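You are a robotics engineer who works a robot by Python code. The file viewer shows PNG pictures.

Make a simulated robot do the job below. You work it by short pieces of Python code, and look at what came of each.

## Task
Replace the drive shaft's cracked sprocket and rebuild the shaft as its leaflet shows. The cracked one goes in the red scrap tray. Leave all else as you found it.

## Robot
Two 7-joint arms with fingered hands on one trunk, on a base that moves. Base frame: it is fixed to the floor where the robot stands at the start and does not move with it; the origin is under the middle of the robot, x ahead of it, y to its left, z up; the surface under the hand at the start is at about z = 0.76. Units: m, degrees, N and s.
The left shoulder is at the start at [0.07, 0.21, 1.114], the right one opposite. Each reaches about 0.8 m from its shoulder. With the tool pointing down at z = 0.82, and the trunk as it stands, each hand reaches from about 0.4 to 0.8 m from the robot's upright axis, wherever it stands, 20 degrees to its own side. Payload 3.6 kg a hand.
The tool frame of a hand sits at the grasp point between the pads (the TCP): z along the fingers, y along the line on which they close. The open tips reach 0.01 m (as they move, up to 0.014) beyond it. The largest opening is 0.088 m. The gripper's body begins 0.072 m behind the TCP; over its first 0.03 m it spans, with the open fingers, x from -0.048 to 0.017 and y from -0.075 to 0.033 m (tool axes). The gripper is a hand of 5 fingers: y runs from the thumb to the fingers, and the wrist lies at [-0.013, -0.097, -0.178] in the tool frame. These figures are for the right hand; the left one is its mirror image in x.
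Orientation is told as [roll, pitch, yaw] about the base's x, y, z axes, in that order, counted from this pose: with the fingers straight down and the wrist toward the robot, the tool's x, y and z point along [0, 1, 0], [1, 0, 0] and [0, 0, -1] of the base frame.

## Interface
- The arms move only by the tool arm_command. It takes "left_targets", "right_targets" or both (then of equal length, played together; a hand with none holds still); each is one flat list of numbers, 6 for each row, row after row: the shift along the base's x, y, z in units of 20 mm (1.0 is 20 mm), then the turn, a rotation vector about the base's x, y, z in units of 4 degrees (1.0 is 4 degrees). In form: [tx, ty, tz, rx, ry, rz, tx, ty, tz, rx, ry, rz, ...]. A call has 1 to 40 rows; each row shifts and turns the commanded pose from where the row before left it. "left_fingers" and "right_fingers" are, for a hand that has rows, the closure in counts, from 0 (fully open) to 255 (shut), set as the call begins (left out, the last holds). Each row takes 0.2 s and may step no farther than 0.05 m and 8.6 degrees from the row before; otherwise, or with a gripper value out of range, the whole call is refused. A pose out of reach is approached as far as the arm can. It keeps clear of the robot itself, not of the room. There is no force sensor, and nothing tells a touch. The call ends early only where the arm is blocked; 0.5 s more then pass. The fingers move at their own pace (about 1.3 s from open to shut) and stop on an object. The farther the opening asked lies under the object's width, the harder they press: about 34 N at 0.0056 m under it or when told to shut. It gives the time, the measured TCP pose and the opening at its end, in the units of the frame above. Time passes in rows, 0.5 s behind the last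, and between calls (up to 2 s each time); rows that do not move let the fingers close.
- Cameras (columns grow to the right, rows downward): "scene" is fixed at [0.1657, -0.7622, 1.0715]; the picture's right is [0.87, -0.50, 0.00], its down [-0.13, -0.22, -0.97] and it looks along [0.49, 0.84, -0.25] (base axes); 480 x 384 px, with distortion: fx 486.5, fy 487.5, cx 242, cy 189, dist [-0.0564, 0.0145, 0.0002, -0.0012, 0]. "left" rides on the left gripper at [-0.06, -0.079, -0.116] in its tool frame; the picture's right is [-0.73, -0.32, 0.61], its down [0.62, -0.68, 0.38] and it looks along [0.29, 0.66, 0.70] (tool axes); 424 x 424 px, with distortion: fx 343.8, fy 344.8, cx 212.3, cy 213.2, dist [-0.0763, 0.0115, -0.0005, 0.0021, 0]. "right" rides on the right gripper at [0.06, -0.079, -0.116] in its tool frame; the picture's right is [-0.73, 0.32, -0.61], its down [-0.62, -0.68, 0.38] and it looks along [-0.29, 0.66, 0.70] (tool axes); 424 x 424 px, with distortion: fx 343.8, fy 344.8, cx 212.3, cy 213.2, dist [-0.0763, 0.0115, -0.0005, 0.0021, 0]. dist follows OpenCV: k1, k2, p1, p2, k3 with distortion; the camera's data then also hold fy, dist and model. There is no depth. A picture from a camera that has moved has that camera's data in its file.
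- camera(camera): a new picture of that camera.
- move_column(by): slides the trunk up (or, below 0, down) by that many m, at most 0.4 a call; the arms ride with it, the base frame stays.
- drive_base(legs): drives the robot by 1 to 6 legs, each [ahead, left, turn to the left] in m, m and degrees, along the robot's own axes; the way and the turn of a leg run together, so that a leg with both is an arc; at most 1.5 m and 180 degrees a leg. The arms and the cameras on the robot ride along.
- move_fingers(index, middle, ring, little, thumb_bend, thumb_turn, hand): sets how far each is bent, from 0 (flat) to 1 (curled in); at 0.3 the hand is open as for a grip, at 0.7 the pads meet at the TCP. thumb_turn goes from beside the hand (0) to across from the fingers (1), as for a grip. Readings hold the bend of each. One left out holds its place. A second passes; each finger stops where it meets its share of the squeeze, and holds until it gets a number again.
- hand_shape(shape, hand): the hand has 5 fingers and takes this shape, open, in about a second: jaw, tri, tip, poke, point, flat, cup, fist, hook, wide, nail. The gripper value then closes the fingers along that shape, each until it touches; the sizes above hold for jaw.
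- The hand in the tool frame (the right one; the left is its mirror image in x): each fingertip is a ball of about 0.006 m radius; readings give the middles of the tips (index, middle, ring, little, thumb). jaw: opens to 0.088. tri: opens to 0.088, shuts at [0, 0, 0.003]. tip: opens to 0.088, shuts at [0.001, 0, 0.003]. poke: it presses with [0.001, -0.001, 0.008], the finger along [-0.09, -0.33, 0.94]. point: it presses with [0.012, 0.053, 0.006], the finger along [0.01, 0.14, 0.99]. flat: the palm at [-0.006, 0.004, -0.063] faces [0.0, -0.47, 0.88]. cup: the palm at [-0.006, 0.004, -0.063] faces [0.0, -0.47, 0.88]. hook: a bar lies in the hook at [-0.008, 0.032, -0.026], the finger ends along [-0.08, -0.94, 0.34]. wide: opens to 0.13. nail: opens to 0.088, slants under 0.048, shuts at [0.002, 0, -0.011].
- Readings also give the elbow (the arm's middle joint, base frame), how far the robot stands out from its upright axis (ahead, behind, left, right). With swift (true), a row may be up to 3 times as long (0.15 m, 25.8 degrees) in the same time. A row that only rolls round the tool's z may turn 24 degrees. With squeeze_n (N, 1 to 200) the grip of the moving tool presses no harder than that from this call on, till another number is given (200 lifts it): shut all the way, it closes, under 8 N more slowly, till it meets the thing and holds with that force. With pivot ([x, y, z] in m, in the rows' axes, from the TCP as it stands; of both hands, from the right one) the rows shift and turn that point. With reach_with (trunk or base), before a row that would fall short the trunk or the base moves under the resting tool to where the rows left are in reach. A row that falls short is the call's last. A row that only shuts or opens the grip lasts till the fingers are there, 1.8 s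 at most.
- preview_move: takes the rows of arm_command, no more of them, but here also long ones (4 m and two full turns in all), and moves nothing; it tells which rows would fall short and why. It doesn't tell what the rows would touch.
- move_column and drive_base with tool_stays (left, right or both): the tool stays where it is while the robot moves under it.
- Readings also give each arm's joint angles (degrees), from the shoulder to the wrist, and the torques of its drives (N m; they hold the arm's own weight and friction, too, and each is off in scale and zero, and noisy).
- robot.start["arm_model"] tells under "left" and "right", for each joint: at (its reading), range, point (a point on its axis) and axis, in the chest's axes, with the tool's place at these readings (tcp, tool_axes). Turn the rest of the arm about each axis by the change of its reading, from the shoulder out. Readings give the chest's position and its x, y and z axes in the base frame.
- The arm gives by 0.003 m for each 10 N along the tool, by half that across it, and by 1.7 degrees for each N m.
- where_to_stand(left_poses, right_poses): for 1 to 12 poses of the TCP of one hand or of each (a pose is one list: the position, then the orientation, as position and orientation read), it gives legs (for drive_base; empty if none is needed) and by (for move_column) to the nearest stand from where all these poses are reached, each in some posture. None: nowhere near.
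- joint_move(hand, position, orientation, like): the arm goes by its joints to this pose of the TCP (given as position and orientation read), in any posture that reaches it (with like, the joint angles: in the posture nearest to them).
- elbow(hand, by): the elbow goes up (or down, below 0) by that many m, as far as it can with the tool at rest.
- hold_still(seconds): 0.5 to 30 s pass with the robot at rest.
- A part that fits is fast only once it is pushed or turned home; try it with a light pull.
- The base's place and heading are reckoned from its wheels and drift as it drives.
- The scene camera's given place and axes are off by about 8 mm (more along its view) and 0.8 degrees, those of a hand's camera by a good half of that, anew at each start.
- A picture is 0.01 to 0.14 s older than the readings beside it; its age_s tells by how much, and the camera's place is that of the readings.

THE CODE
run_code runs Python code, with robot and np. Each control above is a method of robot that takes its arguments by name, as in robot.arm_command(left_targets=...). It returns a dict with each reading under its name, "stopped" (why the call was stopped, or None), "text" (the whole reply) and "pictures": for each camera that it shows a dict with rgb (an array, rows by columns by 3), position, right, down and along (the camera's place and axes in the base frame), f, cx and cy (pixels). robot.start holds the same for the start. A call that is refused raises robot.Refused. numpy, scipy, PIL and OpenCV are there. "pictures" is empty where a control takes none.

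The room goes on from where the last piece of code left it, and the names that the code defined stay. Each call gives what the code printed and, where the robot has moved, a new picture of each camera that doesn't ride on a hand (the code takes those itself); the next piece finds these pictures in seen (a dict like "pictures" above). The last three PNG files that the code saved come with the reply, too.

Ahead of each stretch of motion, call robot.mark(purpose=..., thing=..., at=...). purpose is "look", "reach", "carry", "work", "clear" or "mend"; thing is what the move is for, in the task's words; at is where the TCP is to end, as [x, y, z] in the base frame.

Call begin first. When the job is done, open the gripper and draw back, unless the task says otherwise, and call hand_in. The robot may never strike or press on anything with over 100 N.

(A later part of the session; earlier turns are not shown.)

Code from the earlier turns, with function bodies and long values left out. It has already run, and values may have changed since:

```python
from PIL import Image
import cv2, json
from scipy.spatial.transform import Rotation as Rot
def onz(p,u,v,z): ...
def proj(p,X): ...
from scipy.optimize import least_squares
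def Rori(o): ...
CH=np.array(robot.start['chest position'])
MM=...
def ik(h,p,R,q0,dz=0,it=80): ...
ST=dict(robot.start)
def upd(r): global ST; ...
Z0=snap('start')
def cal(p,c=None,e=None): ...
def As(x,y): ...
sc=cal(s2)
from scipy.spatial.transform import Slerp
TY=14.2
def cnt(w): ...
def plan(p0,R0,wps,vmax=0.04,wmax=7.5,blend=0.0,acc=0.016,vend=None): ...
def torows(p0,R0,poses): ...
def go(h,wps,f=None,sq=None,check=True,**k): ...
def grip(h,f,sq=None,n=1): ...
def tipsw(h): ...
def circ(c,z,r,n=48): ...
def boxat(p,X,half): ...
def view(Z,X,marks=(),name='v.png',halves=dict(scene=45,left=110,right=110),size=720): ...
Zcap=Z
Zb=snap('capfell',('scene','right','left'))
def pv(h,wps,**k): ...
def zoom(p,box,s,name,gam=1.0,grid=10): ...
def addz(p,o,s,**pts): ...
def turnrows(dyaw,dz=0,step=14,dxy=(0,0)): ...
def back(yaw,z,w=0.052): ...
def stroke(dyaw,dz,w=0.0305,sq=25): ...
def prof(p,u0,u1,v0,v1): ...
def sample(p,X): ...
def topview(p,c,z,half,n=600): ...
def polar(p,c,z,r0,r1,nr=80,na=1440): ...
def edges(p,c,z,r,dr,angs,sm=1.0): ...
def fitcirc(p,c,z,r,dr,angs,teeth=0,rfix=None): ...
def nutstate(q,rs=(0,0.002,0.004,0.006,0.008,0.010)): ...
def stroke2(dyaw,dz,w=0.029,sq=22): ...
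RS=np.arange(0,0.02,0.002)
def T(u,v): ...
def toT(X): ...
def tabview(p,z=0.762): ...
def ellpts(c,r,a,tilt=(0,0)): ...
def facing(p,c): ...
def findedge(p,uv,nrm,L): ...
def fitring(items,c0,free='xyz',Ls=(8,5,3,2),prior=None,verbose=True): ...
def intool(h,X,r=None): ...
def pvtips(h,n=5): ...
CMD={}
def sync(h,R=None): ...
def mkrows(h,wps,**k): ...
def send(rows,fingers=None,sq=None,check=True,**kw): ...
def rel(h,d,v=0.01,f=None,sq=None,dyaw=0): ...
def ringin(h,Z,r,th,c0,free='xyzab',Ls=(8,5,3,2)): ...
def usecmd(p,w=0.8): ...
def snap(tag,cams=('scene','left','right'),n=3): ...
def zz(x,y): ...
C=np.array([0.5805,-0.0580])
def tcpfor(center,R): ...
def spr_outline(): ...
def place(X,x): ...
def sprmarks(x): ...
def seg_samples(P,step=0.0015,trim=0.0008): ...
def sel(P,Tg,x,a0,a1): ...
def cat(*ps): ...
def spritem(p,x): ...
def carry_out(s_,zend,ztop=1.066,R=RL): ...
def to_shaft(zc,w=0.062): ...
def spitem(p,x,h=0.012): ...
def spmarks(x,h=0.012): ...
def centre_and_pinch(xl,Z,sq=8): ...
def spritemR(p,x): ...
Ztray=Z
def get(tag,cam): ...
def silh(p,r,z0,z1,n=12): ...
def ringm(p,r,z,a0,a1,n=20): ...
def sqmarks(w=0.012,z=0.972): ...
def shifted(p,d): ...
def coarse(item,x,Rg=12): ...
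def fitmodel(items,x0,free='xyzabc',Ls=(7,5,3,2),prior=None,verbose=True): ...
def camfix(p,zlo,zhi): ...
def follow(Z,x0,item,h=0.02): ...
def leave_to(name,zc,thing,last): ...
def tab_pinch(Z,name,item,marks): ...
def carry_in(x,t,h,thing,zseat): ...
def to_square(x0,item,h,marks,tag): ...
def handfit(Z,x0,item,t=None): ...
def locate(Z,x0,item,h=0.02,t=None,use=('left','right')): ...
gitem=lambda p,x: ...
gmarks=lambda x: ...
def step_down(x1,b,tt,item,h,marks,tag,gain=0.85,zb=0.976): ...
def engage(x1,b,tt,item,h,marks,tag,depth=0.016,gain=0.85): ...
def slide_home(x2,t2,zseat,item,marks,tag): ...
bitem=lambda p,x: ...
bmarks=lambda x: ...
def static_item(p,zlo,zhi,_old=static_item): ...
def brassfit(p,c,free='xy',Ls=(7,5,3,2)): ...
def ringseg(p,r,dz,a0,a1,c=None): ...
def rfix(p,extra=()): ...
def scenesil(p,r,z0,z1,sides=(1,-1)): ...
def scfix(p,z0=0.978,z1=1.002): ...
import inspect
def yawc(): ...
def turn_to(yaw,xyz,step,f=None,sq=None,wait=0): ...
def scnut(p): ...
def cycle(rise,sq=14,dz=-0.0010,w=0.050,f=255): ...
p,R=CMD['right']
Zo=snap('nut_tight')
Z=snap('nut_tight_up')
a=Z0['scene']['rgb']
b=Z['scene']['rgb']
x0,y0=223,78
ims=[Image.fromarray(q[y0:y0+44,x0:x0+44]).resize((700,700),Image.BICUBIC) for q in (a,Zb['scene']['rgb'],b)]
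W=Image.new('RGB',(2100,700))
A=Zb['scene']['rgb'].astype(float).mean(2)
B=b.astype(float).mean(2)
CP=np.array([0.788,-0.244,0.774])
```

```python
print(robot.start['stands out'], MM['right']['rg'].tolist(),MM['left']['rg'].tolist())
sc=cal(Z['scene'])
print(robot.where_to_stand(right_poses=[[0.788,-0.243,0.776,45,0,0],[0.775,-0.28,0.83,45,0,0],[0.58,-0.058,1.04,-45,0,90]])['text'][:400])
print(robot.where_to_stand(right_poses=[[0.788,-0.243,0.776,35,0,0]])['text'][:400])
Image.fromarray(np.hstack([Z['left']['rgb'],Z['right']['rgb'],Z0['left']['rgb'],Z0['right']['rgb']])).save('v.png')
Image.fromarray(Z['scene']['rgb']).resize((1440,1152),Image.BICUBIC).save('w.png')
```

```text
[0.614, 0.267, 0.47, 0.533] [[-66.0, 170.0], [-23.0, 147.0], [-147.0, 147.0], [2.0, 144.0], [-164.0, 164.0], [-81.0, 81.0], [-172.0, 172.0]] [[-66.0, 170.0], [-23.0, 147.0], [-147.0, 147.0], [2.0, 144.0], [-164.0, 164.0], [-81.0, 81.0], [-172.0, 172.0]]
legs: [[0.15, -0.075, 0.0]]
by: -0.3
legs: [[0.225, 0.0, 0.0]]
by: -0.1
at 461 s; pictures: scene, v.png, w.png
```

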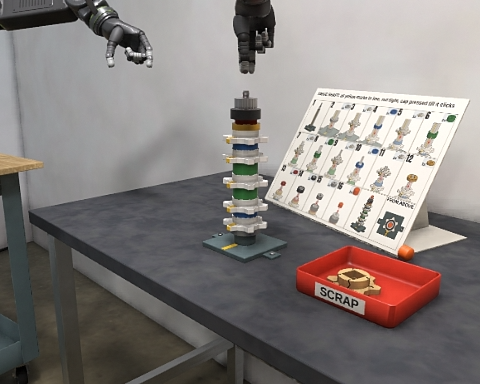

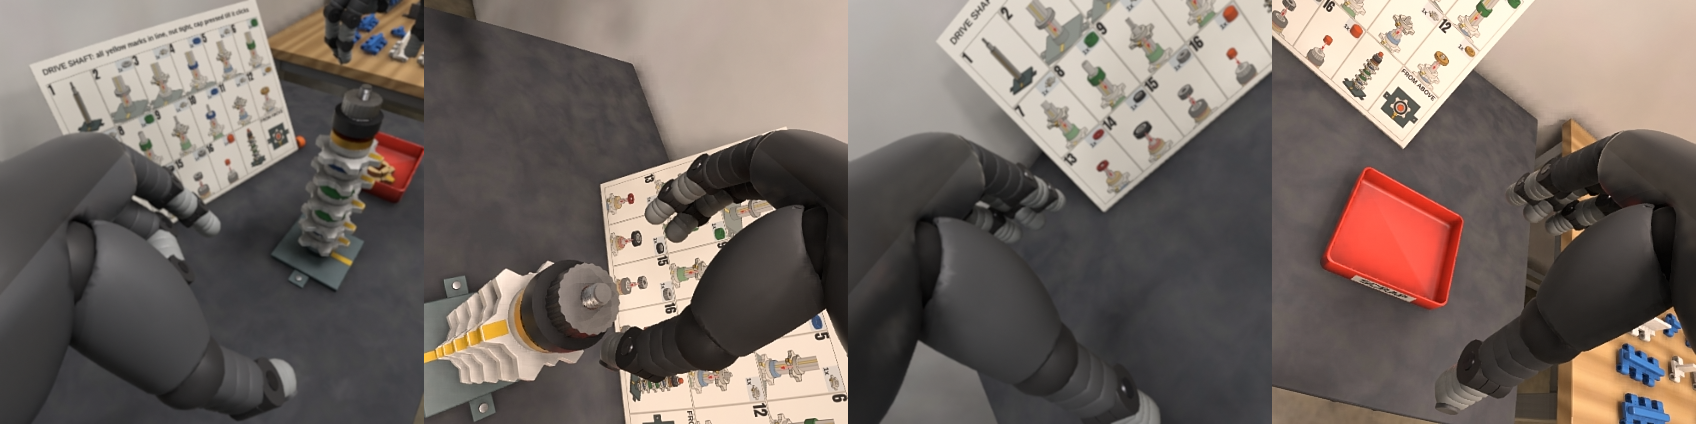

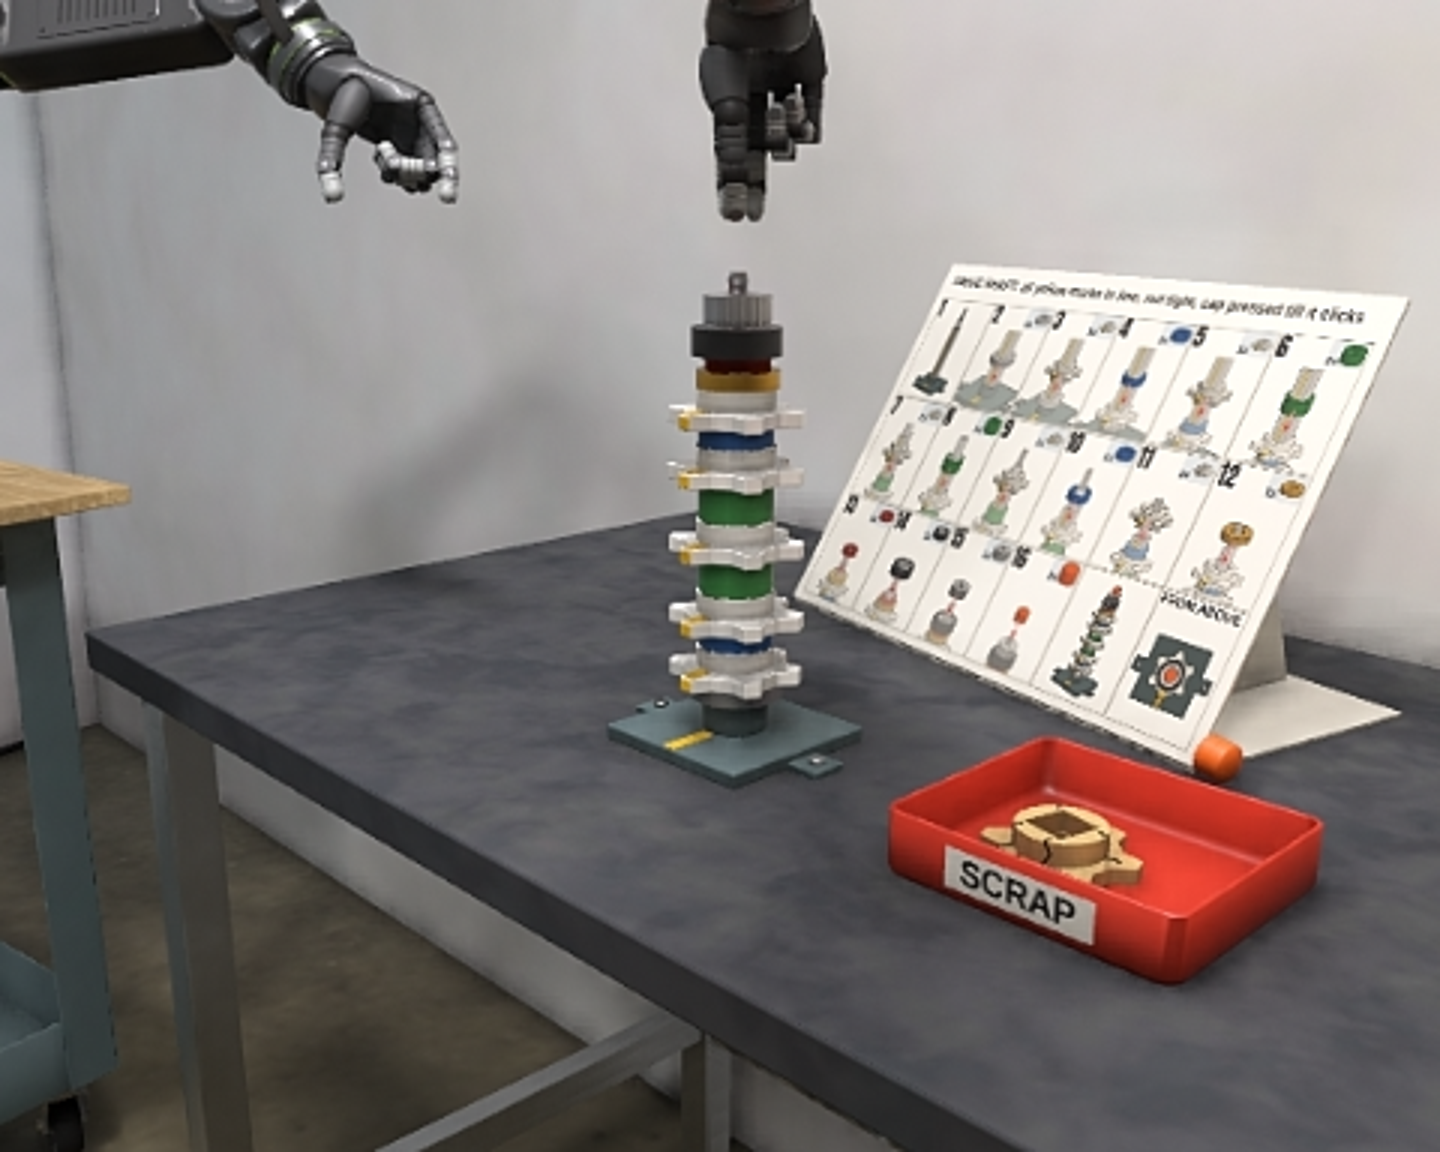

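```python
print(CH,'corner',onz(sc,29,211,0.761),'right end',onz(cal(Z0['right']),265,120,0.761),onz(cal(Z0['right']),240,420,0.761))
def Rz(a): return Rot.from_euler('z',a,degrees=True).as_matrix()
def torob(B,p,R):
    return Rz(-B[2])@(np.array(p)-[B[0],B[1],0]),Rz(-B[2])@R
eu=np.array([np.cos(np.radians(TY)),np.sin(np.radians(TY))]);ev=np.array([-eu[1],eu[0]])
def front_u(B,hw=0.27,ah=0.27):
    return max((Rz(B[2])[:2,:2]@[ah,s*hw]+np.array(B[:2])-C)@eu for s in (1,-1))
q0=np.array(ST['right_joint angles'])
def follow(B,dz,wps,q,h='right',n=5):
    worst=99;pp,RR=wps[0];out=[]
    r=ik(h,*torob(B,pp,RR),q,dz,40);q=r[0]
    for (p1,R1) in wps[1:]:
        sl=Slerp([0,1],Rot.from_matrix([RR,R1]))
        for k in range(1,n+1):
            r=ik(h,*torob(B,pp+(np.array(p1)-pp)*k/n,sl(k/n).as_matrix()),q,dz,16);q=r[0]
            worst=min(worst,r[3] if r[1]<2 and r[2]<1 else -r[1])
        out.append((q.round(),round(r[3]),round(r[1],1)));pp,RR=np.array(p1),R1
    return worst,out
RP=Rori([38,0,0])
res=[]
for du,dv,th in [(0.08,-0.10,14),(0.08,-0.16,14),(0.08,-0.22,14),(0.08,-0.05,14),(0.04,-0.22,14),(0.04,-0.25,0),(0.06,-0.16,20)]:
    b=du*eu+dv*ev;B=(b[0],b[1],th)
    for dz in [0.12,0.04,-0.04,-0.12]:
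        wps=[(np.array([0.68,-0.1,1.075]),Rori([0,0,60])),([0.76,-0.30,0.90],RP),([0.788,-0.244,0.775],RP),([0.72,-0.28,0.95],Rori([20,0,20])),([0.58,-0.058,1.08],Rori([-52,0,60])),([0.58,-0.058,1.035],Rori([-52,0,60])),([0.58,-0.058,1.06],Rori([0,0,30]))]
        w,out=follow(B,dz,wps,q0)
        print(np.round(B,3),'u %.3f'%front_u(B),dz,'worst %.1f'%w,[o[1:] for o in out],out[1][0])
```

```text
[0.0027 0.0003 1.1147] corner [0.2667 0.3591 0.761 ] right end [ 1.1431 -0.4293  0.761 ] [ 0.5256 -0.5808  0.761 ]
[ 0.102 -0.077 14.   ] u -0.198 0.12 worst -4.3 [(38, np.float64(0.0)), (38, np.float64(0.0)), (43, np.float64(0.0)), (0, np.float64(4.3)), (2, np.float64(0.0)), (17, np.float64(0.0))] [ 41.  38. -56.  40. 122. -26. -20.]
[ 0.102 -0.077 14.   ] u -0.198 0.04 worst 4.5 [(47, np.float64(0.0)), (46, np.float64(0.0)), (36, np.float64(0.0)), (6, np.float64(0.0)), (7, np.float64(0.0)), (19, np.float64(0.0))] [ 54.  53. -79.  63. 118. -19.   5.]
[ 0.102 -0.077 14.   ] u -0.198 -0.04 worst 8.6 [(44, np.float64(0.0)), (55, np.float64(0.0)), (26, np.float64(0.0)), (10, np.float64(0.0)), (9, np.float64(0.0)), (18, np.float64(0.0))] [ 70.  61. -92.  75. 109. -20.  24.]
[ 0.102 -0.077 14.   ] u -0.198 -0.12 worst 10.0 [(38, np.float64(0.0)), (50, np.float64(0.0)), (16, np.float64(0.0)), (10, np.float64(0.0)), (12, np.float64(0.0)), (13, np.float64(0.0))] [ 84.  65. -97.  82. 103. -27.  35.]
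[ 0.117 -0.135 14.   ] u -0.198 0.12 worst 1.3 [(50, np.float64(0.0)), (50, np.float64(0.0)), (47, np.float64(0.0)), (4, np.float64(0.0)), (5, np.float64(0.0)), (21, np.float64(0.0))] [ 43.  39. -67.  52. 111. -16.   1.]
[ 0.117 -0.135 14.   ] u -0.198 0.04 worst 7.9 [(45, np.float64(0.0)), (54, np.float64(0.0)), (37, np.float64(0.0)), (10, np.float64(0.0)), (11, np.float64(0.0)), (23, np.float64(0.0))] [ 62.  51. -93.  71.  92. -10.  40.]
[ 0.117 -0.135 14.   ] u -0.198 -0.04 worst 11.2 [(42, np.float64(0.0)), (50, np.float64(0.0)), (27, np.float64(0.0)), (12, np.float64(0.0)), (14, np.float64(0.0)), (20, np.float64(0.0))] [ 74.  58. -97.  83.  80. -17.  56.]
[ 0.117 -0.135 14.   ] u -0.198 -0.12 worst 11.6 [(40, np.float64(0.0)), (48, np.float64(0.0)), (18, np.float64(0.0)), (12, np.float64(0.0)), (13, np.float64(0.0)), (15, np.float64(0.0))] [ 85.  62. -99.  89.  83. -26.  58.]
[ 0.132 -0.194 14.   ] u -0.198 0.12 worst 5.8 [(53, np.float64(0.0)), (49, np.float64(0.0)), (42, np.float64(0.0)), (8, np.float64(0.0)), (6, np.float64(0.0)), (24, np.float64(0.0))] [ 56.  38. -98.  59.  55.  -2.  78.]
[ 0.132 -0.194 14.   ] u -0.198 0.04 worst 11.0 [(45, np.float64(0.0)), (55, np.float64(0.0)), (38, np.float64(0.0)), (12, np.float64(0.0)), (12, np.float64(0.0)), (24, np.float64(0.0))] [ 61.  47. -92.  76.  50. -14.  82.]
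[ 0.132 -0.194 14.   ] u -0.198 -0.04 worst 13.3 [(41, np.float64(0.0)), (51, np.float64(0.0)), (29, np.float64(0.0)), (13, np.float64(0.0)), (14, np.float64(0.0)), (21, np.float64(0.0))] [ 73.  53. -96.  88.  56. -21.  83.]
[ 0.132 -0.194 14.   ] u -0.198 -0.12 worst 12.1 [(39, np.float64(0.0)), (47, np.float64(0.0)), (21, np.float64(0.0)), (12, np.float64(0.0)), (14, np.float64(0.0)), (16, np.float64(0.0))] [  85.   57. -100.   94.   65.  -28.   79.]
[ 0.09  -0.029 14.   ] u -0.198 0.12 worst -22.7 [(27, np.float64(0.0)), (9, np.float64(0.9)), (39, np.float64(0.0)), (0, np.float64(22.7)), (0, np.float64(3.0)), (15, np.float64(0.0))] [ 49.  30. -47.  11. 128. -41. -42.]
[ 0.09  -0.029 14.   ] u -0.198 0.04 worst 0.9 [(33, np.float64(0.0)), (38, np.float64(0.0)), (32, np.float64(0.0)), (1, np.float64(0.0)), (2, np.float64(0.0)), (17, np.float64(0.0))] [ 49.  52. -67.  52. 126. -28. -10.]
[ 0.09  -0.029 14.   ] u -0.198 -0.04 worst 4.7 [(42, np.float64(0.0)), (41, np.float64(0.0)), (23, np.float64(0.0)), (7, np.float64(0.0)), (5, np.float64(0.0)), (16, np.float64(0.0))] [ 65.  62. -84.  67. 123. -26.   5.]
[ 0.09  -0.029 14.   ] u -0.198 -0.12 worst 8.1 [(34, np.float64(0.0)), (47, np.float64(0.0)), (13, np.float64(0.0)), (9, np.float64(0.0)), (11, np.float64(0.0)), (11, np.float64(0.0))] [ 81.  67. -93.  74. 117. -31.  17.]
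[ 0.093 -0.203 14.   ] u -0.238 0.12 worst 7.1 [(50, np.float64(0.0)), (38, np.float64(0.0)), (46, np.float64(0.0)), (7, np.float64(0.0)), (8, np.float64(0.0)), (25, np.float64(0.0))] [ 49.  28. -70.  40. 108. -15.   4.]
[ 0.093 -0.203 14.   ] u -0.238 0.04 worst 12.0 [(44, np.float64(0.0)), (51, np.float64(0.0)), (38, np.float64(0.0)), (12, np.float64(0.0)), (13, np.float64(0.0)), (24, np.float64(0.0))] [ 65.  40. -96.  63.  80. -11.  55.]
[ 0.093 -0.203 14.   ] u -0.238 -0.04 worst 14.1 [(41, np.float64(0.0)), (50, np.float64(0.0)), (29, np.float64(0.0)), (14, np.float64(0.0)), (15, np.float64(0.0)), (22, np.float64(0.0))] [ 75.  47. -97.  75.  72. -19.  67.]
[ 0.093 -0.203 14.   ] u -0.238 -0.12 worst 13.7 [(39, np.float64(0.0)), (47, np.float64(0.0)), (22, np.float64(0.0)), (14, np.float64(0.0)), (15, np.float64(0.0)), (17, np.float64(0.0))] [  86.   50. -100.   82.   77.  -27.   68.]
[ 0.1   -0.233  0.   ] u -0.181 0.12 worst -32.3 [(49, np.float64(0.0)), (13, np.float64(32.3)), (41, np.float64(0.0)), (6, np.float64(0.0)), (5, np.float64(0.0)), (20, np.float64(0.0))] [ 52.  -2. -60.  15. 106. -22. -15.]
[ 0.1   -0.233  0.   ] u -0.181 0.04 worst 6.7 [(43, np.float64(0.0)), (35, np.float64(0.0)), (38, np.float64(0.0)), (9, np.float64(0.0)), (7, np.float64(0.0)), (20, np.float64(0.0))] [ 63.  12. -87.  40.  96. -19.  27.]
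[ 0.1   -0.233  0.   ] u -0.181 -0.04 worst 9.6 [(39, np.float64(0.0)), (42, np.float64(0.0)), (32, np.float64(0.0)), (11, np.float64(0.0)), (10, np.float64(0.0)), (20, np.float64(0.0))] [ 75.  19. -96.  57.  84. -22.  53.]
[ 0.1   -0.233  0.   ] u -0.181 -0.12 worst 12.0 [(39, np.float64(0.0)), (46, np.float64(0.0)), (26, np.float64(0.0)), (13, np.float64(0.0)), (12, np.float64(0.0)), (16, np.float64(0.0))] [  85.   23. -100.   66.   85.  -27.   60.]
[ 0.097 -0.14  20.   ] u -0.193 0.12 worst -3.0 [(52, np.float64(0.0)), (49, np.float64(0.0)), (47, np.float64(0.0)), (2, np.float64(0.0)), (4, np.float64(0.0)), (20, np.float64(0.0))] [ 39.  44. -62.  51. 115. -16.  -3.]
[ 0.097 -0.14  20.   ] u -0.193 0.04 worst 4.7 [(45, np.float64(0.0)), (57, np.float64(0.0)), (38, np.float64(0.0)), (8, np.float64(0.0)), (9, np.float64(0.0)), (21, np.float64(0.0))] [ 59.  57. -90.  71. 100.  -9.  32.]
[ 0.097 -0.14  20.   ] u -0.193 -0.04 worst 7.3 [(42, np.float64(0.0)), (49, np.float64(0.0)), (26, np.float64(0.0)), (10, np.float64(0.0)), (12, np.float64(0.0)), (18, np.float64(0.0))] [ 73.  64. -98.  82.  85. -15.  53.]
[ 0.097 -0.14  20.   ] u -0.193 -0.12 worst 8.4 [(39, np.float64(0.0)), (48, np.float64(0.0)), (16, np.float64(0.0)), (10, np.float64(0.0)), (11, np.float64(0.0)), (13, np.float64(0.0))] [ 85.  69. -99.  89.  86. -25.  56.]
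at 461 s; pictures: none, as the robot has not moved
```

```python
b=0.07*eu-0.18*ev;B=(b[0],b[1],14);print(B,front_u(B))
for roll in [38,45]:
  for dz in [0.12,0.04,-0.02]:
    for psi in [20,40,60,80]:
        RP=Rori([roll,0,0]);RQ=Rori([roll-90,0,psi])
        wps=[(np.array([0.68,-0.1,1.075]),Rori([0,0,60])),([0.76,-0.30,0.90],RP),([0.788,-0.244,0.775],RP),([0.72,-0.28,0.95],Rori([20,0,20])),([0.58,-0.058,1.08],RQ),([0.58,-0.058,1.035],RQ),([0.58,-0.058,1.06],Rori([0,0,30]))]
        w,out=follow(B,dz,wps,q0)
        print(roll,dz,psi,'worst %.1f'%w,[o[1] for o in out],out[4][0])
```

```text
(np.float64(0.11201650395084418), np.float64(-0.15732864596960883), 14) -0.20759436628344377
38 0.12 20 worst 0.0 [49, 49, 47, 1, 0, 25] [ 125.  -22. -138.   97.   87.  -81.   83.]
38 0.12 40 worst 4.0 [49, 49, 47, 6, 5, 25] [ 126.  -15. -135.  111.   67.  -76.   85.]
38 0.12 60 worst 3.3 [49, 49, 47, 6, 6, 24] [ 124.   -3. -135.  123.   43.  -75.   80.]
38 0.12 80 worst 6.3 [49, 49, 47, 6, 8, 21] [ 105.   22. -122.  130.   19.  -73.   49.]
38 0.04 20 worst 1.9 [45, 52, 37, 2, 2, 26] [ 138.  -19. -134.   99.   95.  -79.   75.]
38 0.04 40 worst 7.9 [45, 52, 37, 9, 8, 25] [ 140.  -11. -131.  114.   76.  -73.   75.]
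38 0.04 60 worst 9.3 [45, 52, 37, 11, 12, 24] [ 136.    2. -129.  125.   54.  -69.   71.]
38 0.04 80 worst 11.4 [45, 52, 37, 12, 11, 22] [ 122.   23. -121.  133.   34.  -66.   49.]
38 -0.02 20 worst 1.4 [42, 50, 30, 1, 2, 24] [ 147.  -17. -132.   98.  101.  -79.   66.]
38 -0.02 40 worst 8.5 [42, 50, 30, 9, 10, 23] [ 147.   -7. -128.  112.   82.  -71.   66.]
38 -0.02 60 worst 12.1 [42, 50, 30, 13, 14, 22] [ 143.    7. -124.  124.   62.  -67.   60.]
38 -0.02 80 worst 12.7 [42, 50, 30, 15, 13, 21] [ 131.   26. -116.  131.   47.  -62.   42.]
45 0.12 20 worst 3.4 [49, 43, 44, 4, 3, 25] [ 126.  -17. -135.  100.   85.  -78.   87.]
45 0.12 40 worst 4.7 [49, 43, 44, 8, 8, 25] [ 126.   -9. -134.  113.   65.  -73.   86.]
45 0.12 60 worst 5.3 [49, 43, 44, 7, 10, 24] [ 122.    4. -131.  124.   43.  -71.   76.]
45 0.12 80 worst 10.7 [49, 43, 44, 11, 14, 21] [ 104.   26. -118.  129.   25.  -67.   46.]
45 0.04 20 worst 4.8 [48, 54, 38, 5, 5, 26] [ 139.  -15. -132.  102.   94.  -76.   77.]
45 0.04 40 worst 9.2 [48, 54, 38, 10, 11, 25] [ 139.   -5. -129.  115.   75.  -70.   76.]
45 0.04 60 worst 11.4 [48, 54, 38, 13, 15, 24] [ 134.    8. -126.  125.   55.  -66.   67.]
45 0.04 80 worst 13.4 [48, 54, 38, 15, 13, 22] [ 120.   27. -116.  131.   41.  -61.   44.]
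45 -0.02 20 worst 3.6 [45, 55, 31, 4, 5, 23] [ 147.  -12. -131.  100.  100.  -76.   69.]
45 -0.02 40 worst 10.1 [45, 55, 31, 10, 12, 23] [ 146.   -1. -126.  113.   83.  -69.   66.]
45 -0.02 60 worst 13.7 [45, 55, 31, 14, 17, 22] [ 140.   12. -121.  123.   65.  -64.   57.]
45 -0.02 80 worst 15.3 [45, 55, 31, 18, 15, 21] [ 128.   29. -113.  129.   55.  -58.   36.]
at 461 s; pictures: none, as the robot has not moved
```

```python
for du,dv in [(0.04,-0.22),(0.03,-0.26),(0.05,-0.25)]:
  b=du*eu+dv*ev;B=(b[0],b[1],14);print(np.round(B,3),front_u(B))
  for dz in [0.12,0.06]:
    for psi in [60,75,90]:
        roll=42;RP=Rori([roll,0,0]);RQ=Rori([roll-90,0,psi])
        wps=[(np.array([0.68,-0.1,1.075]),Rori([0,0,60])),([0.76,-0.30,0.90],RP),([0.788,-0.244,0.775],RP),([0.72,-0.28,0.95],Rori([20,0,20])),([0.58,-0.058,1.07],RQ),([0.58,-0.058,1.035],RQ),([0.58,-0.058,1.06],Rori([0,0,30]))]
        w,out=follow(B,dz,wps,q0)
        print(roll,dz,psi,'worst %.1f'%w,[o[1] for o in out],out[1][0],out[4][0])
  print('left',ik('left',*torob(B,*CMD['left']),ST['left_joint angles'],0.12,40))
```

```text
[ 0.093 -0.203 14.   ] -0.23759436628344374
42 0.12 60 worst 7.8 [50, 34, 45, 8, 10, 24] [ 45.  25. -58.  36. 113. -20.  -9.] [ 118.   -2. -129.  112.   45.  -71.   70.]
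42 0.12 75 worst 10.2 [50, 34, 45, 10, 13, 23] [ 45.  25. -58.  36. 113. -20.  -9.] [ 108.   12. -122.  118.   30.  -68.   54.]
42 0.12 90 worst 15.2 [50, 34, 45, 21, 22, 19] [ 45.  25. -58.  36. 113. -20.  -9.] [  94.   27. -108.  121.   23.  -59.   28.]
42 0.06 60 worst 12.0 [46, 55, 40, 12, 13, 24] [ 56.  38. -83.  57. 102. -12.  26.] [ 127.   -0. -126.  114.   54.  -68.   65.]
42 0.06 75 worst 15.1 [46, 55, 40, 15, 17, 23] [ 56.  38. -83.  57. 102. -12.  26.] [ 119.   13. -120.  120.   40.  -64.   52.]
42 0.06 90 worst 18.8 [46, 55, 40, 22, 22, 21] [ 56.  38. -83.  57. 102. -12.  26.] [ 107.   26. -109.  122.   34.  -56.   29.]
left (array([ 62.7968,  76.0817, -61.009 ,  89.3897, 130.3495, -70.1201, -16.9024]), np.float64(7.850462293418876e-14), np.float64(1.4267250673799287e-14), np.float64(10.879889750751687), array([0.164 , 0.5027, 1.2025]))
[ 0.093 -0.245 14.   ] -0.24759436628344372
42 0.12 60 worst 9.9 [52, 21, 24, 10, 10, 24] [  65.   19. -126.   34.   54.   14.  108.] [ 115.   -7. -126.  103.   48.  -71.   66.]
42 0.12 75 worst 14.3 [52, 21, 24, 15, 14, 22] [  65.   19. -126.   34.   54.   14.  108.] [ 108.    5. -120.  110.   33.  -67.   53.]
42 0.12 90 worst 15.6 [52, 21, 24, 25, 23, 20] [  65.   19. -126.   34.   54.   14.  108.] [  97.   18. -110.  114.   25.  -58.   32.]
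42 0.06 60 worst 12.8 [47, 49, 42, 13, 13, 24] [ 63.  33. -98.  55.  96.  -6.  42.] [ 125.   -6. -124.  105.   57.  -68.   62.]
42 0.06 75 worst 17.1 [47, 49, 42, 17, 18, 23] [ 63.  33. -98.  55.  96.  -6.  42.] [ 118.    6. -119.  112.   43.  -63.   51.]
42 0.06 90 worst 19.5 [47, 49, 42, 26, 25, 21] [ 63.  33. -98.  55.  96.  -6.  42.] [ 108.   18. -110.  115.   36.  -56.   31.]
left (array([ 69.5592,  75.0259, -68.0487,  79.3444, 133.4775, -75.4314, -23.6877]), np.float64(2.3551386880256624e-13), np.float64(2.6870297464903342e-14), np.float64(5.568610535157205), array([0.1724, 0.5005, 1.2084]))
[ 0.11 -0.23 14.  ] -0.22759436628344376
42 0.12 60 worst 9.2 [54, 29, 45, 9, 9, 24] [  64.   27. -118.   46.   64.   10.   89.] [ 118.   -8. -128.  109.   49.  -72.   71.]
42 0.12 75 worst 11.5 [54, 29, 45, 11, 13, 22] [  64.   27. -118.   46.   64.   10.   89.] [ 111.    5. -123.  115.   33.  -68.   58.]
42 0.12 90 worst 15.0 [54, 29, 45, 21, 20, 20] [  64.   27. -118.   46.   64.   10.   89.] [  98.   19. -112.  119.   24.  -61.   35.]
42 0.06 60 worst 12.5 [48, 48, 40, 13, 13, 24] [ 64.  38. -99.  63.  65.  -5.  74.] [ 128.   -6. -124.  110.   58.  -68.   66.]
42 0.06 75 worst 15.6 [48, 48, 40, 16, 17, 23] [ 64.  38. -99.  63.  65.  -5.  74.] [ 121.    6. -120.  117.   43.  -64.   55.]
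42 0.06 90 worst 18.8 [48, 48, 40, 23, 23, 21] [ 64.  38. -99.  63.  65.  -5.  74.] [ 110.   19. -111.  121.   35.  -58.   35.]
left (array([ 61.4936,  78.512 , -60.146 ,  86.4849, 132.6712, -73.2626, -21.2349]), np.float64(2.482534153247273e-13), np.float64(1.6341333842311406e-14), np.float64(7.7373814888166095), array([0.1523, 0.5067, 1.2068]))
at 461 s; pictures: none, as the robot has not moved
```

```python
robot.mark(purpose='mend',thing='orange cap',at=[0.788,-0.244,0.776])
Zpre=snap('predrive')
r=robot.drive_base(legs=[[0.076,-0.205,14]],tool_stays='left');upd(r)
print(r['text'])
```

```text
t: 466.5
left_position: [0.4758, 0.2182, 1.0816]
left_orientation: [-38.2, 0.0, -20.2]
left_opening: 0.0621
left_shape: tip
left_bend: [0.41, 0.93, 0.95, 0.96, 0.41, 1.0]
left_fingertips: [[0.0001, 0.0373, 0.0037], [0.007, -0.003, -0.0394], [0.0212, -0.0065, -0.0461], [0.0299, -0.007, -0.0513], [0.0002, -0.0375, 0.0019]]
left_joint angles: [49.2, 76.0, -44.1, 93.6, 126.4, -71.3, -12.4]
left_joint torques: [10.21, 5.18, 7.04, 0.98, 0.36, 0.17, 0.01]
left_elbow: [0.1352, 0.3314, 1.1894]
right_position: [0.6778, -0.1134, 1.0749]
right_orientation: [-0.2, 0.0, 70.2]
right_opening: 0.0584
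right_shape: tri
right_bend: [0.44, 0.44, 0.95, 0.96, 0.43, 0.99]
right_fingertips: [[0.0075, 0.0342, 0.0046], [-0.0082, 0.0336, 0.0031], [-0.0211, -0.0063, -0.0476], [-0.0293, -0.007, -0.0519], [0.0, -0.0351, 0.004]]
right_joint angles: [107.5, 32.9, -111.8, 88.7, 109.9, -41.7, -7.8]
right_joint torques: [13.64, -0.99, 6.02, -2.15, 0.13, 0.43, -0.04]
right_elbow: [0.5085, -0.4601, 1.3047]
trunk travel left (down, up): [-0.768, 0.172]
robot x, y, heading: [0.1, -0.1924, 13.5]
stands out: [0.634, 0.267, 0.567, 0.428]
chest position: [0.1036, -0.19, 1.2325]
chest axes: [[0.9724, 0.2331, -0.0025], [-0.2331, 0.9724, -0.0013], [0.0022, 0.0018, 1.0]]
at 467 s; pictures: scene
```

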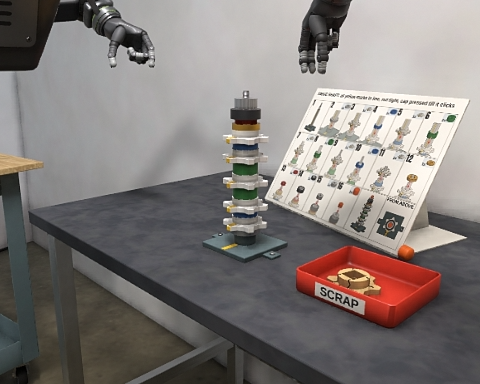

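```python
r=robot.hand_shape(shape='tip',hand='right');upd(r)
print(sync('left'),sync('right'));print(ST['right_fingertips'],ST['right_opening'],ST['right_position'],ST['right_orientation'])
Z=snap('postdrive')
print(Z['scene']['position'],Zpre['scene']['position'])
Image.fromarray(np.hstack([Zpre['left']['rgb'],Z['left']['rgb'],Z['right']['rgb']])).resize((1908,636),Image.BICUBIC).save('w.png')
def lshift(pl):
    it=(pl,*cat(ringseg(pl,.0184,1.025,-180,180),ringseg(pl,.0255,0.9914,-70,70),ringseg(pl,.0235,0.9736,-70,70),scenesil(pl,.0255,0.994,1.005)))
    xl=np.r_[C,0,0,0,0];xl[:3]+=coarse(it,xl,14);xl=fitmodel([it],xl,'xyz',Ls=(2.5,2,1.5),prior=[.001]*6);return xl
lshift(Zpre['left']);lshift(Z['left'])
```

```text
(array([0.4761, 0.2176, 1.0818]), array([[ 0.2703,  0.9385, -0.2148],
       [ 0.7379, -0.3453, -0.5799],
       [-0.6184, -0.0017, -0.7859]])) (array([ 0.6787, -0.1141,  1.0754]), array([[-0.9409,  0.3387,  0.0033],
       [ 0.3387,  0.9409, -0.0012],
       [-0.0035, -0.    , -1.    ]]))
[[0.0, 0.0498, 0.0019], [-0.008, -0.0038, -0.0366], [-0.0211, -0.0063, -0.0476], [-0.0293, -0.007, -0.0519], [-0.0001, -0.0489, 0.0007]] 0.0761 [0.6782, -0.1135, 1.0746] [-0.2, 0.0, 70.2]
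[ 0.1657 -0.7622  1.0715] [ 0.1657 -0.7622  1.0715]
fit d(mm) [-1.1 -0.4] xyz [ 0.5794 -0.0584 -0.0003] tilt [0. 0.] yaw-TY -14.2 med px 0.24
fit d(mm) [1.8 1.5] xyz [ 0.5823 -0.0565 -0.0003] tilt [0. 0.] yaw-TY -14.2 med px 0.22
at 477 s; pictures: scene, w.png
```

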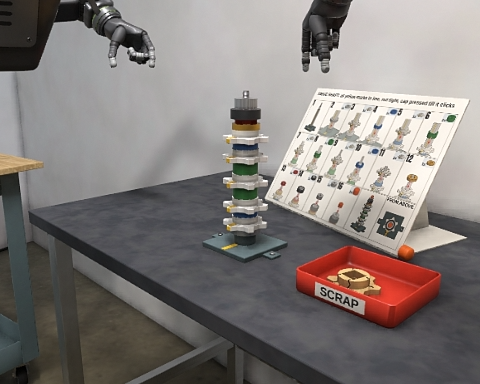

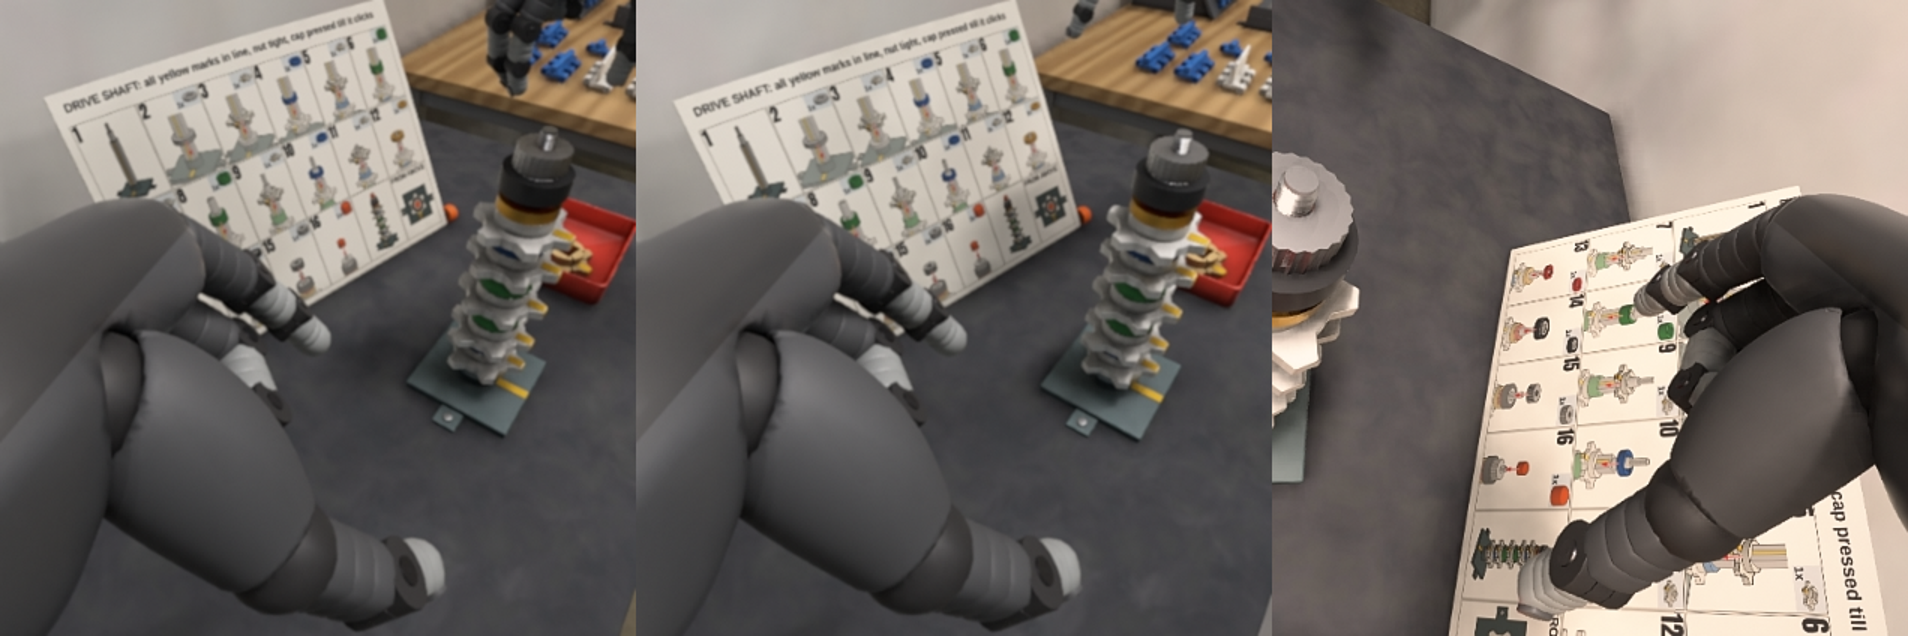

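```python
def orangeness(p):
    I=p['rgb'].astype(np.float32);return (I[...,0]-I[...,2])/(I.sum(2)+30)
def capcontour(p,X,half=45,thr=None,up=4):
    u,v=proj(cal(p),np.array(X))[0];x0,y0=int(max(0,u-half)),int(max(0,v-half))
    I=p['rgb'].astype(np.float32)[y0:y0+2*half,x0:x0+2*half];I=cv2.resize(I,None,fx=up,fy=up,interpolation=cv2.INTER_LINEAR)
    o=(I[...,0]-I[...,2])/(I.sum(2)+30);g=(I[...,1]-I[...,2])/(I[...,0]-I[...,2]+5)
    m=((o>(0.27 if thr is None else thr))&(g>0.08)).astype(np.uint8)
    n,lab,st,ce=cv2.connectedComponentsWithStats(m);k=1+np.argmax([st[i,4]/(1+(np.linalg.norm(ce[i]/up-[u-x0,v-y0])/15)**2) for i in range(1,n)])
    c=max(cv2.findContours((lab==k).astype(np.uint8),cv2.RETR_EXTERNAL,cv2.CHAIN_APPROX_NONE)[0],key=len)[:,0]
    return (c+.5)/up-.5+[x0,y0]
PROF=np.array([[0,.0118],[.0155,.0118],[.0172,.0105],[.0186,.006],[.0195,0]])
def cappts(b,ax,prof=None,n=48):
    prof=PROF if prof is None else prof
    ax=np.array(ax)/np.linalg.norm(ax);e1=np.cross(ax,[1,0.1,0.2]);e1/=np.linalg.norm(e1);e2=np.cross(ax,e1);a=np.linspace(0,2*np.pi,n+1)
    return [np.array(b)+h*ax+r*(np.outer(np.cos(a),e1)+np.outer(np.sin(a),e2)) for h,r in prof]
DIRS=np.c_[np.cos(np.radians(np.arange(0,360,6))),np.sin(np.radians(np.arange(0,360,6)))]
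def capres(p,cont,b,ax,prof=None):
    uv=proj(cal(p),np.vstack(cappts(b,ax,prof)));return (uv@DIRS.T).max(0)-(cont@DIRS.T).max(0)
print(Zcap['right']['tag'],Zcap['right']['st']['right_position'])
view({'right':Zcap['right'],'scene':Z0['scene']},[*C,1.038],cappts([*C,1.0276],[0,0,1]),'v.png',halves=dict(scene=15,right=60))
ctr=capcontour(Ztray['right'],CP);cts=capcontour(Z['scene'],CP,20)
def f(y):
    ax=[np.sin(y[3]),-np.cos(y[3]),0];return np.r_[capres(Ztray['right'],ctr,y[:3],ax),capres(Z['scene'],cts,y[:3],ax)]
s=least_squares(f,[0.788,-0.235,0.774,0],loss='cauchy',f_scale=0.7,x_scale=[1e-3]*3+[.03]);print(s.x,np.degrees(s.x[3]),np.median(np.abs(s.fun)))
ax=[np.sin(s.x[3]),-np.cos(s.x[3]),0]
view({'right':Ztray['right'],'scene':Z['scene']},CP,cappts(s.x[:3],ax),'w.png',halves=dict(scene=15,right=30))
```

```text
atcap [0.5813, -0.0584, 1.0422]
[ 0.7897 -0.2365  0.7699 -0.0058] -0.3320786444384069 0.4666320172607499
at 477 s; pictures: v.png, w.png
```

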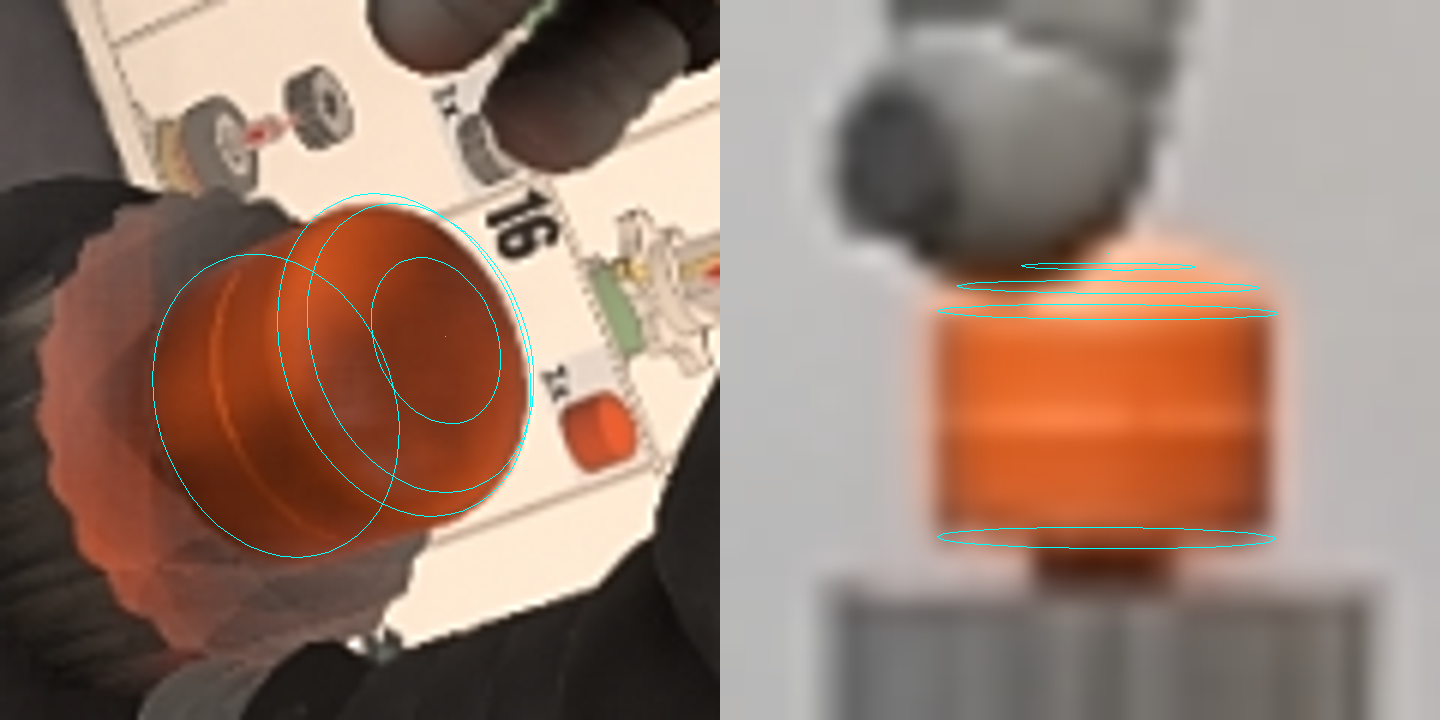

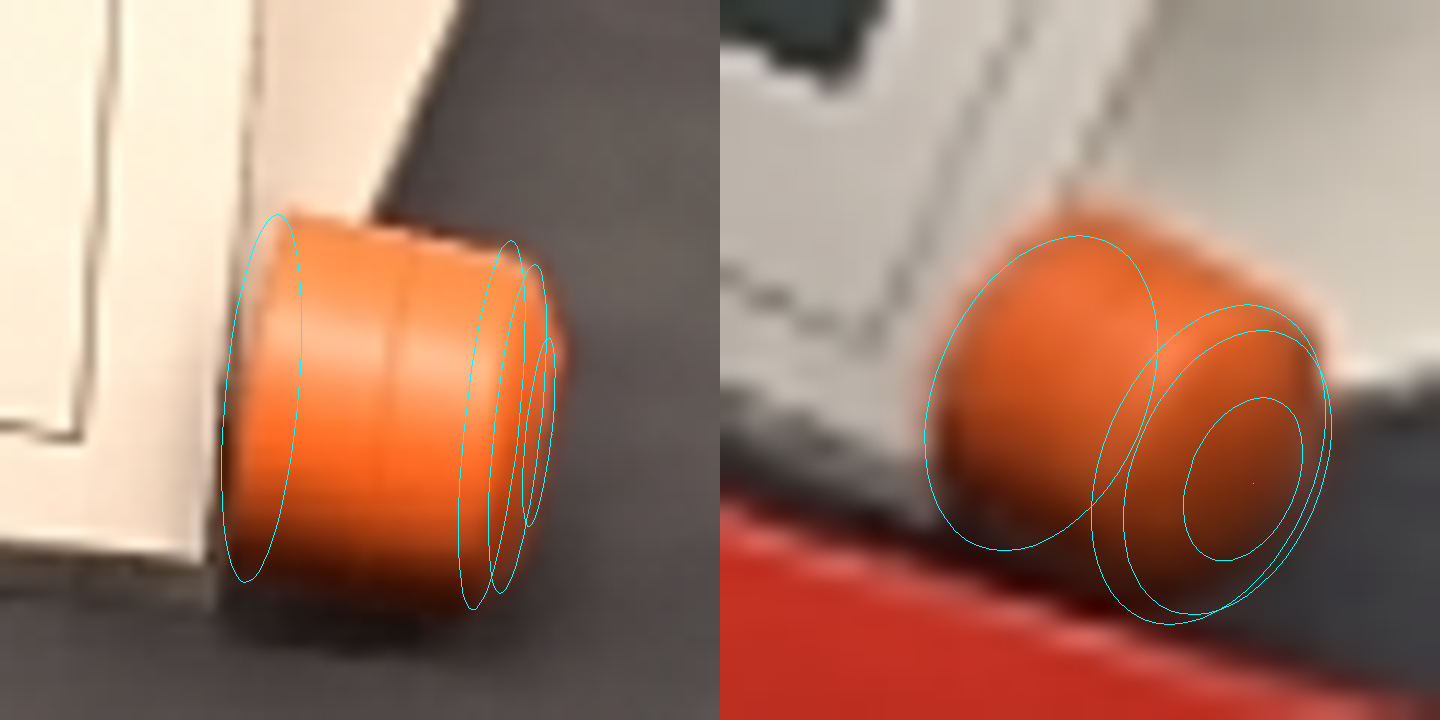

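View /workdir/runs/start0/v.png

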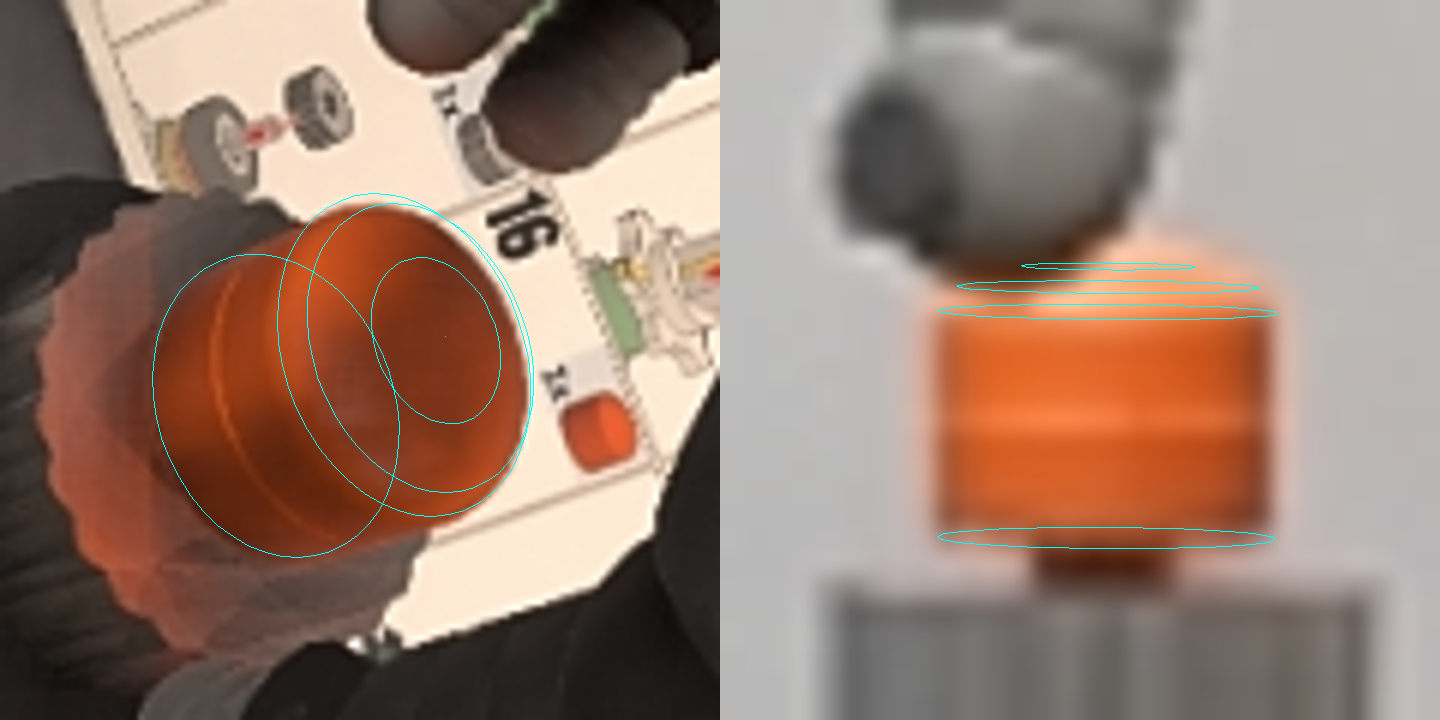

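```python
RP=Rori([42,0,0]);G=np.array([0.790,-0.2445,0.7735]);zt=RP[:,2]
pre=G-0.042*zt
wps=[(np.array([0.745,-0.27,0.95]),Rori([30,0,15]),0.04),(G-0.09*zt+[-0.005,0,0.01],RP,0.035),(pre,RP,0.02)]
print(pv('right',wps,blend=0.04), pv('right',wps+[(G-0.0025*zt,RP,0.01)],blend=0.04))
robot.mark(purpose='mend',thing='orange cap',at=[float(v) for v in G-0.0025*zt])
go('right',wps,f=cnt(0.042),blend=0.04)
Z=snap('precap');Zpc=Z
print(ST['right_fingertips'],ST['right_joint angles'])
view({k:Z[k] for k in ['scene','right']},G,cappts(G+[0,0.009,0],[0,-1,0]),'v.png',halves=dict(scene=45,right=110),size=900)
```

```text
every row is in reach every row is in reach
right at [ 0.7905 -0.273   0.804 ] [41.7, -0.1, 0.0] err mm [ 0.5 -0.4 -0.7] open 0.0417
[[0.0003, 0.027, 0.0031], [-0.0076, -0.0034, -0.0404], [-0.0211, -0.0063, -0.0476], [-0.0293, -0.007, -0.0519], [-0.0001, -0.0269, 0.0013]] [51.0, 38.1, -78.3, 51.7, 125.7, -13.5, -3.6]
at 484 s; pictures: scene, v.png
```

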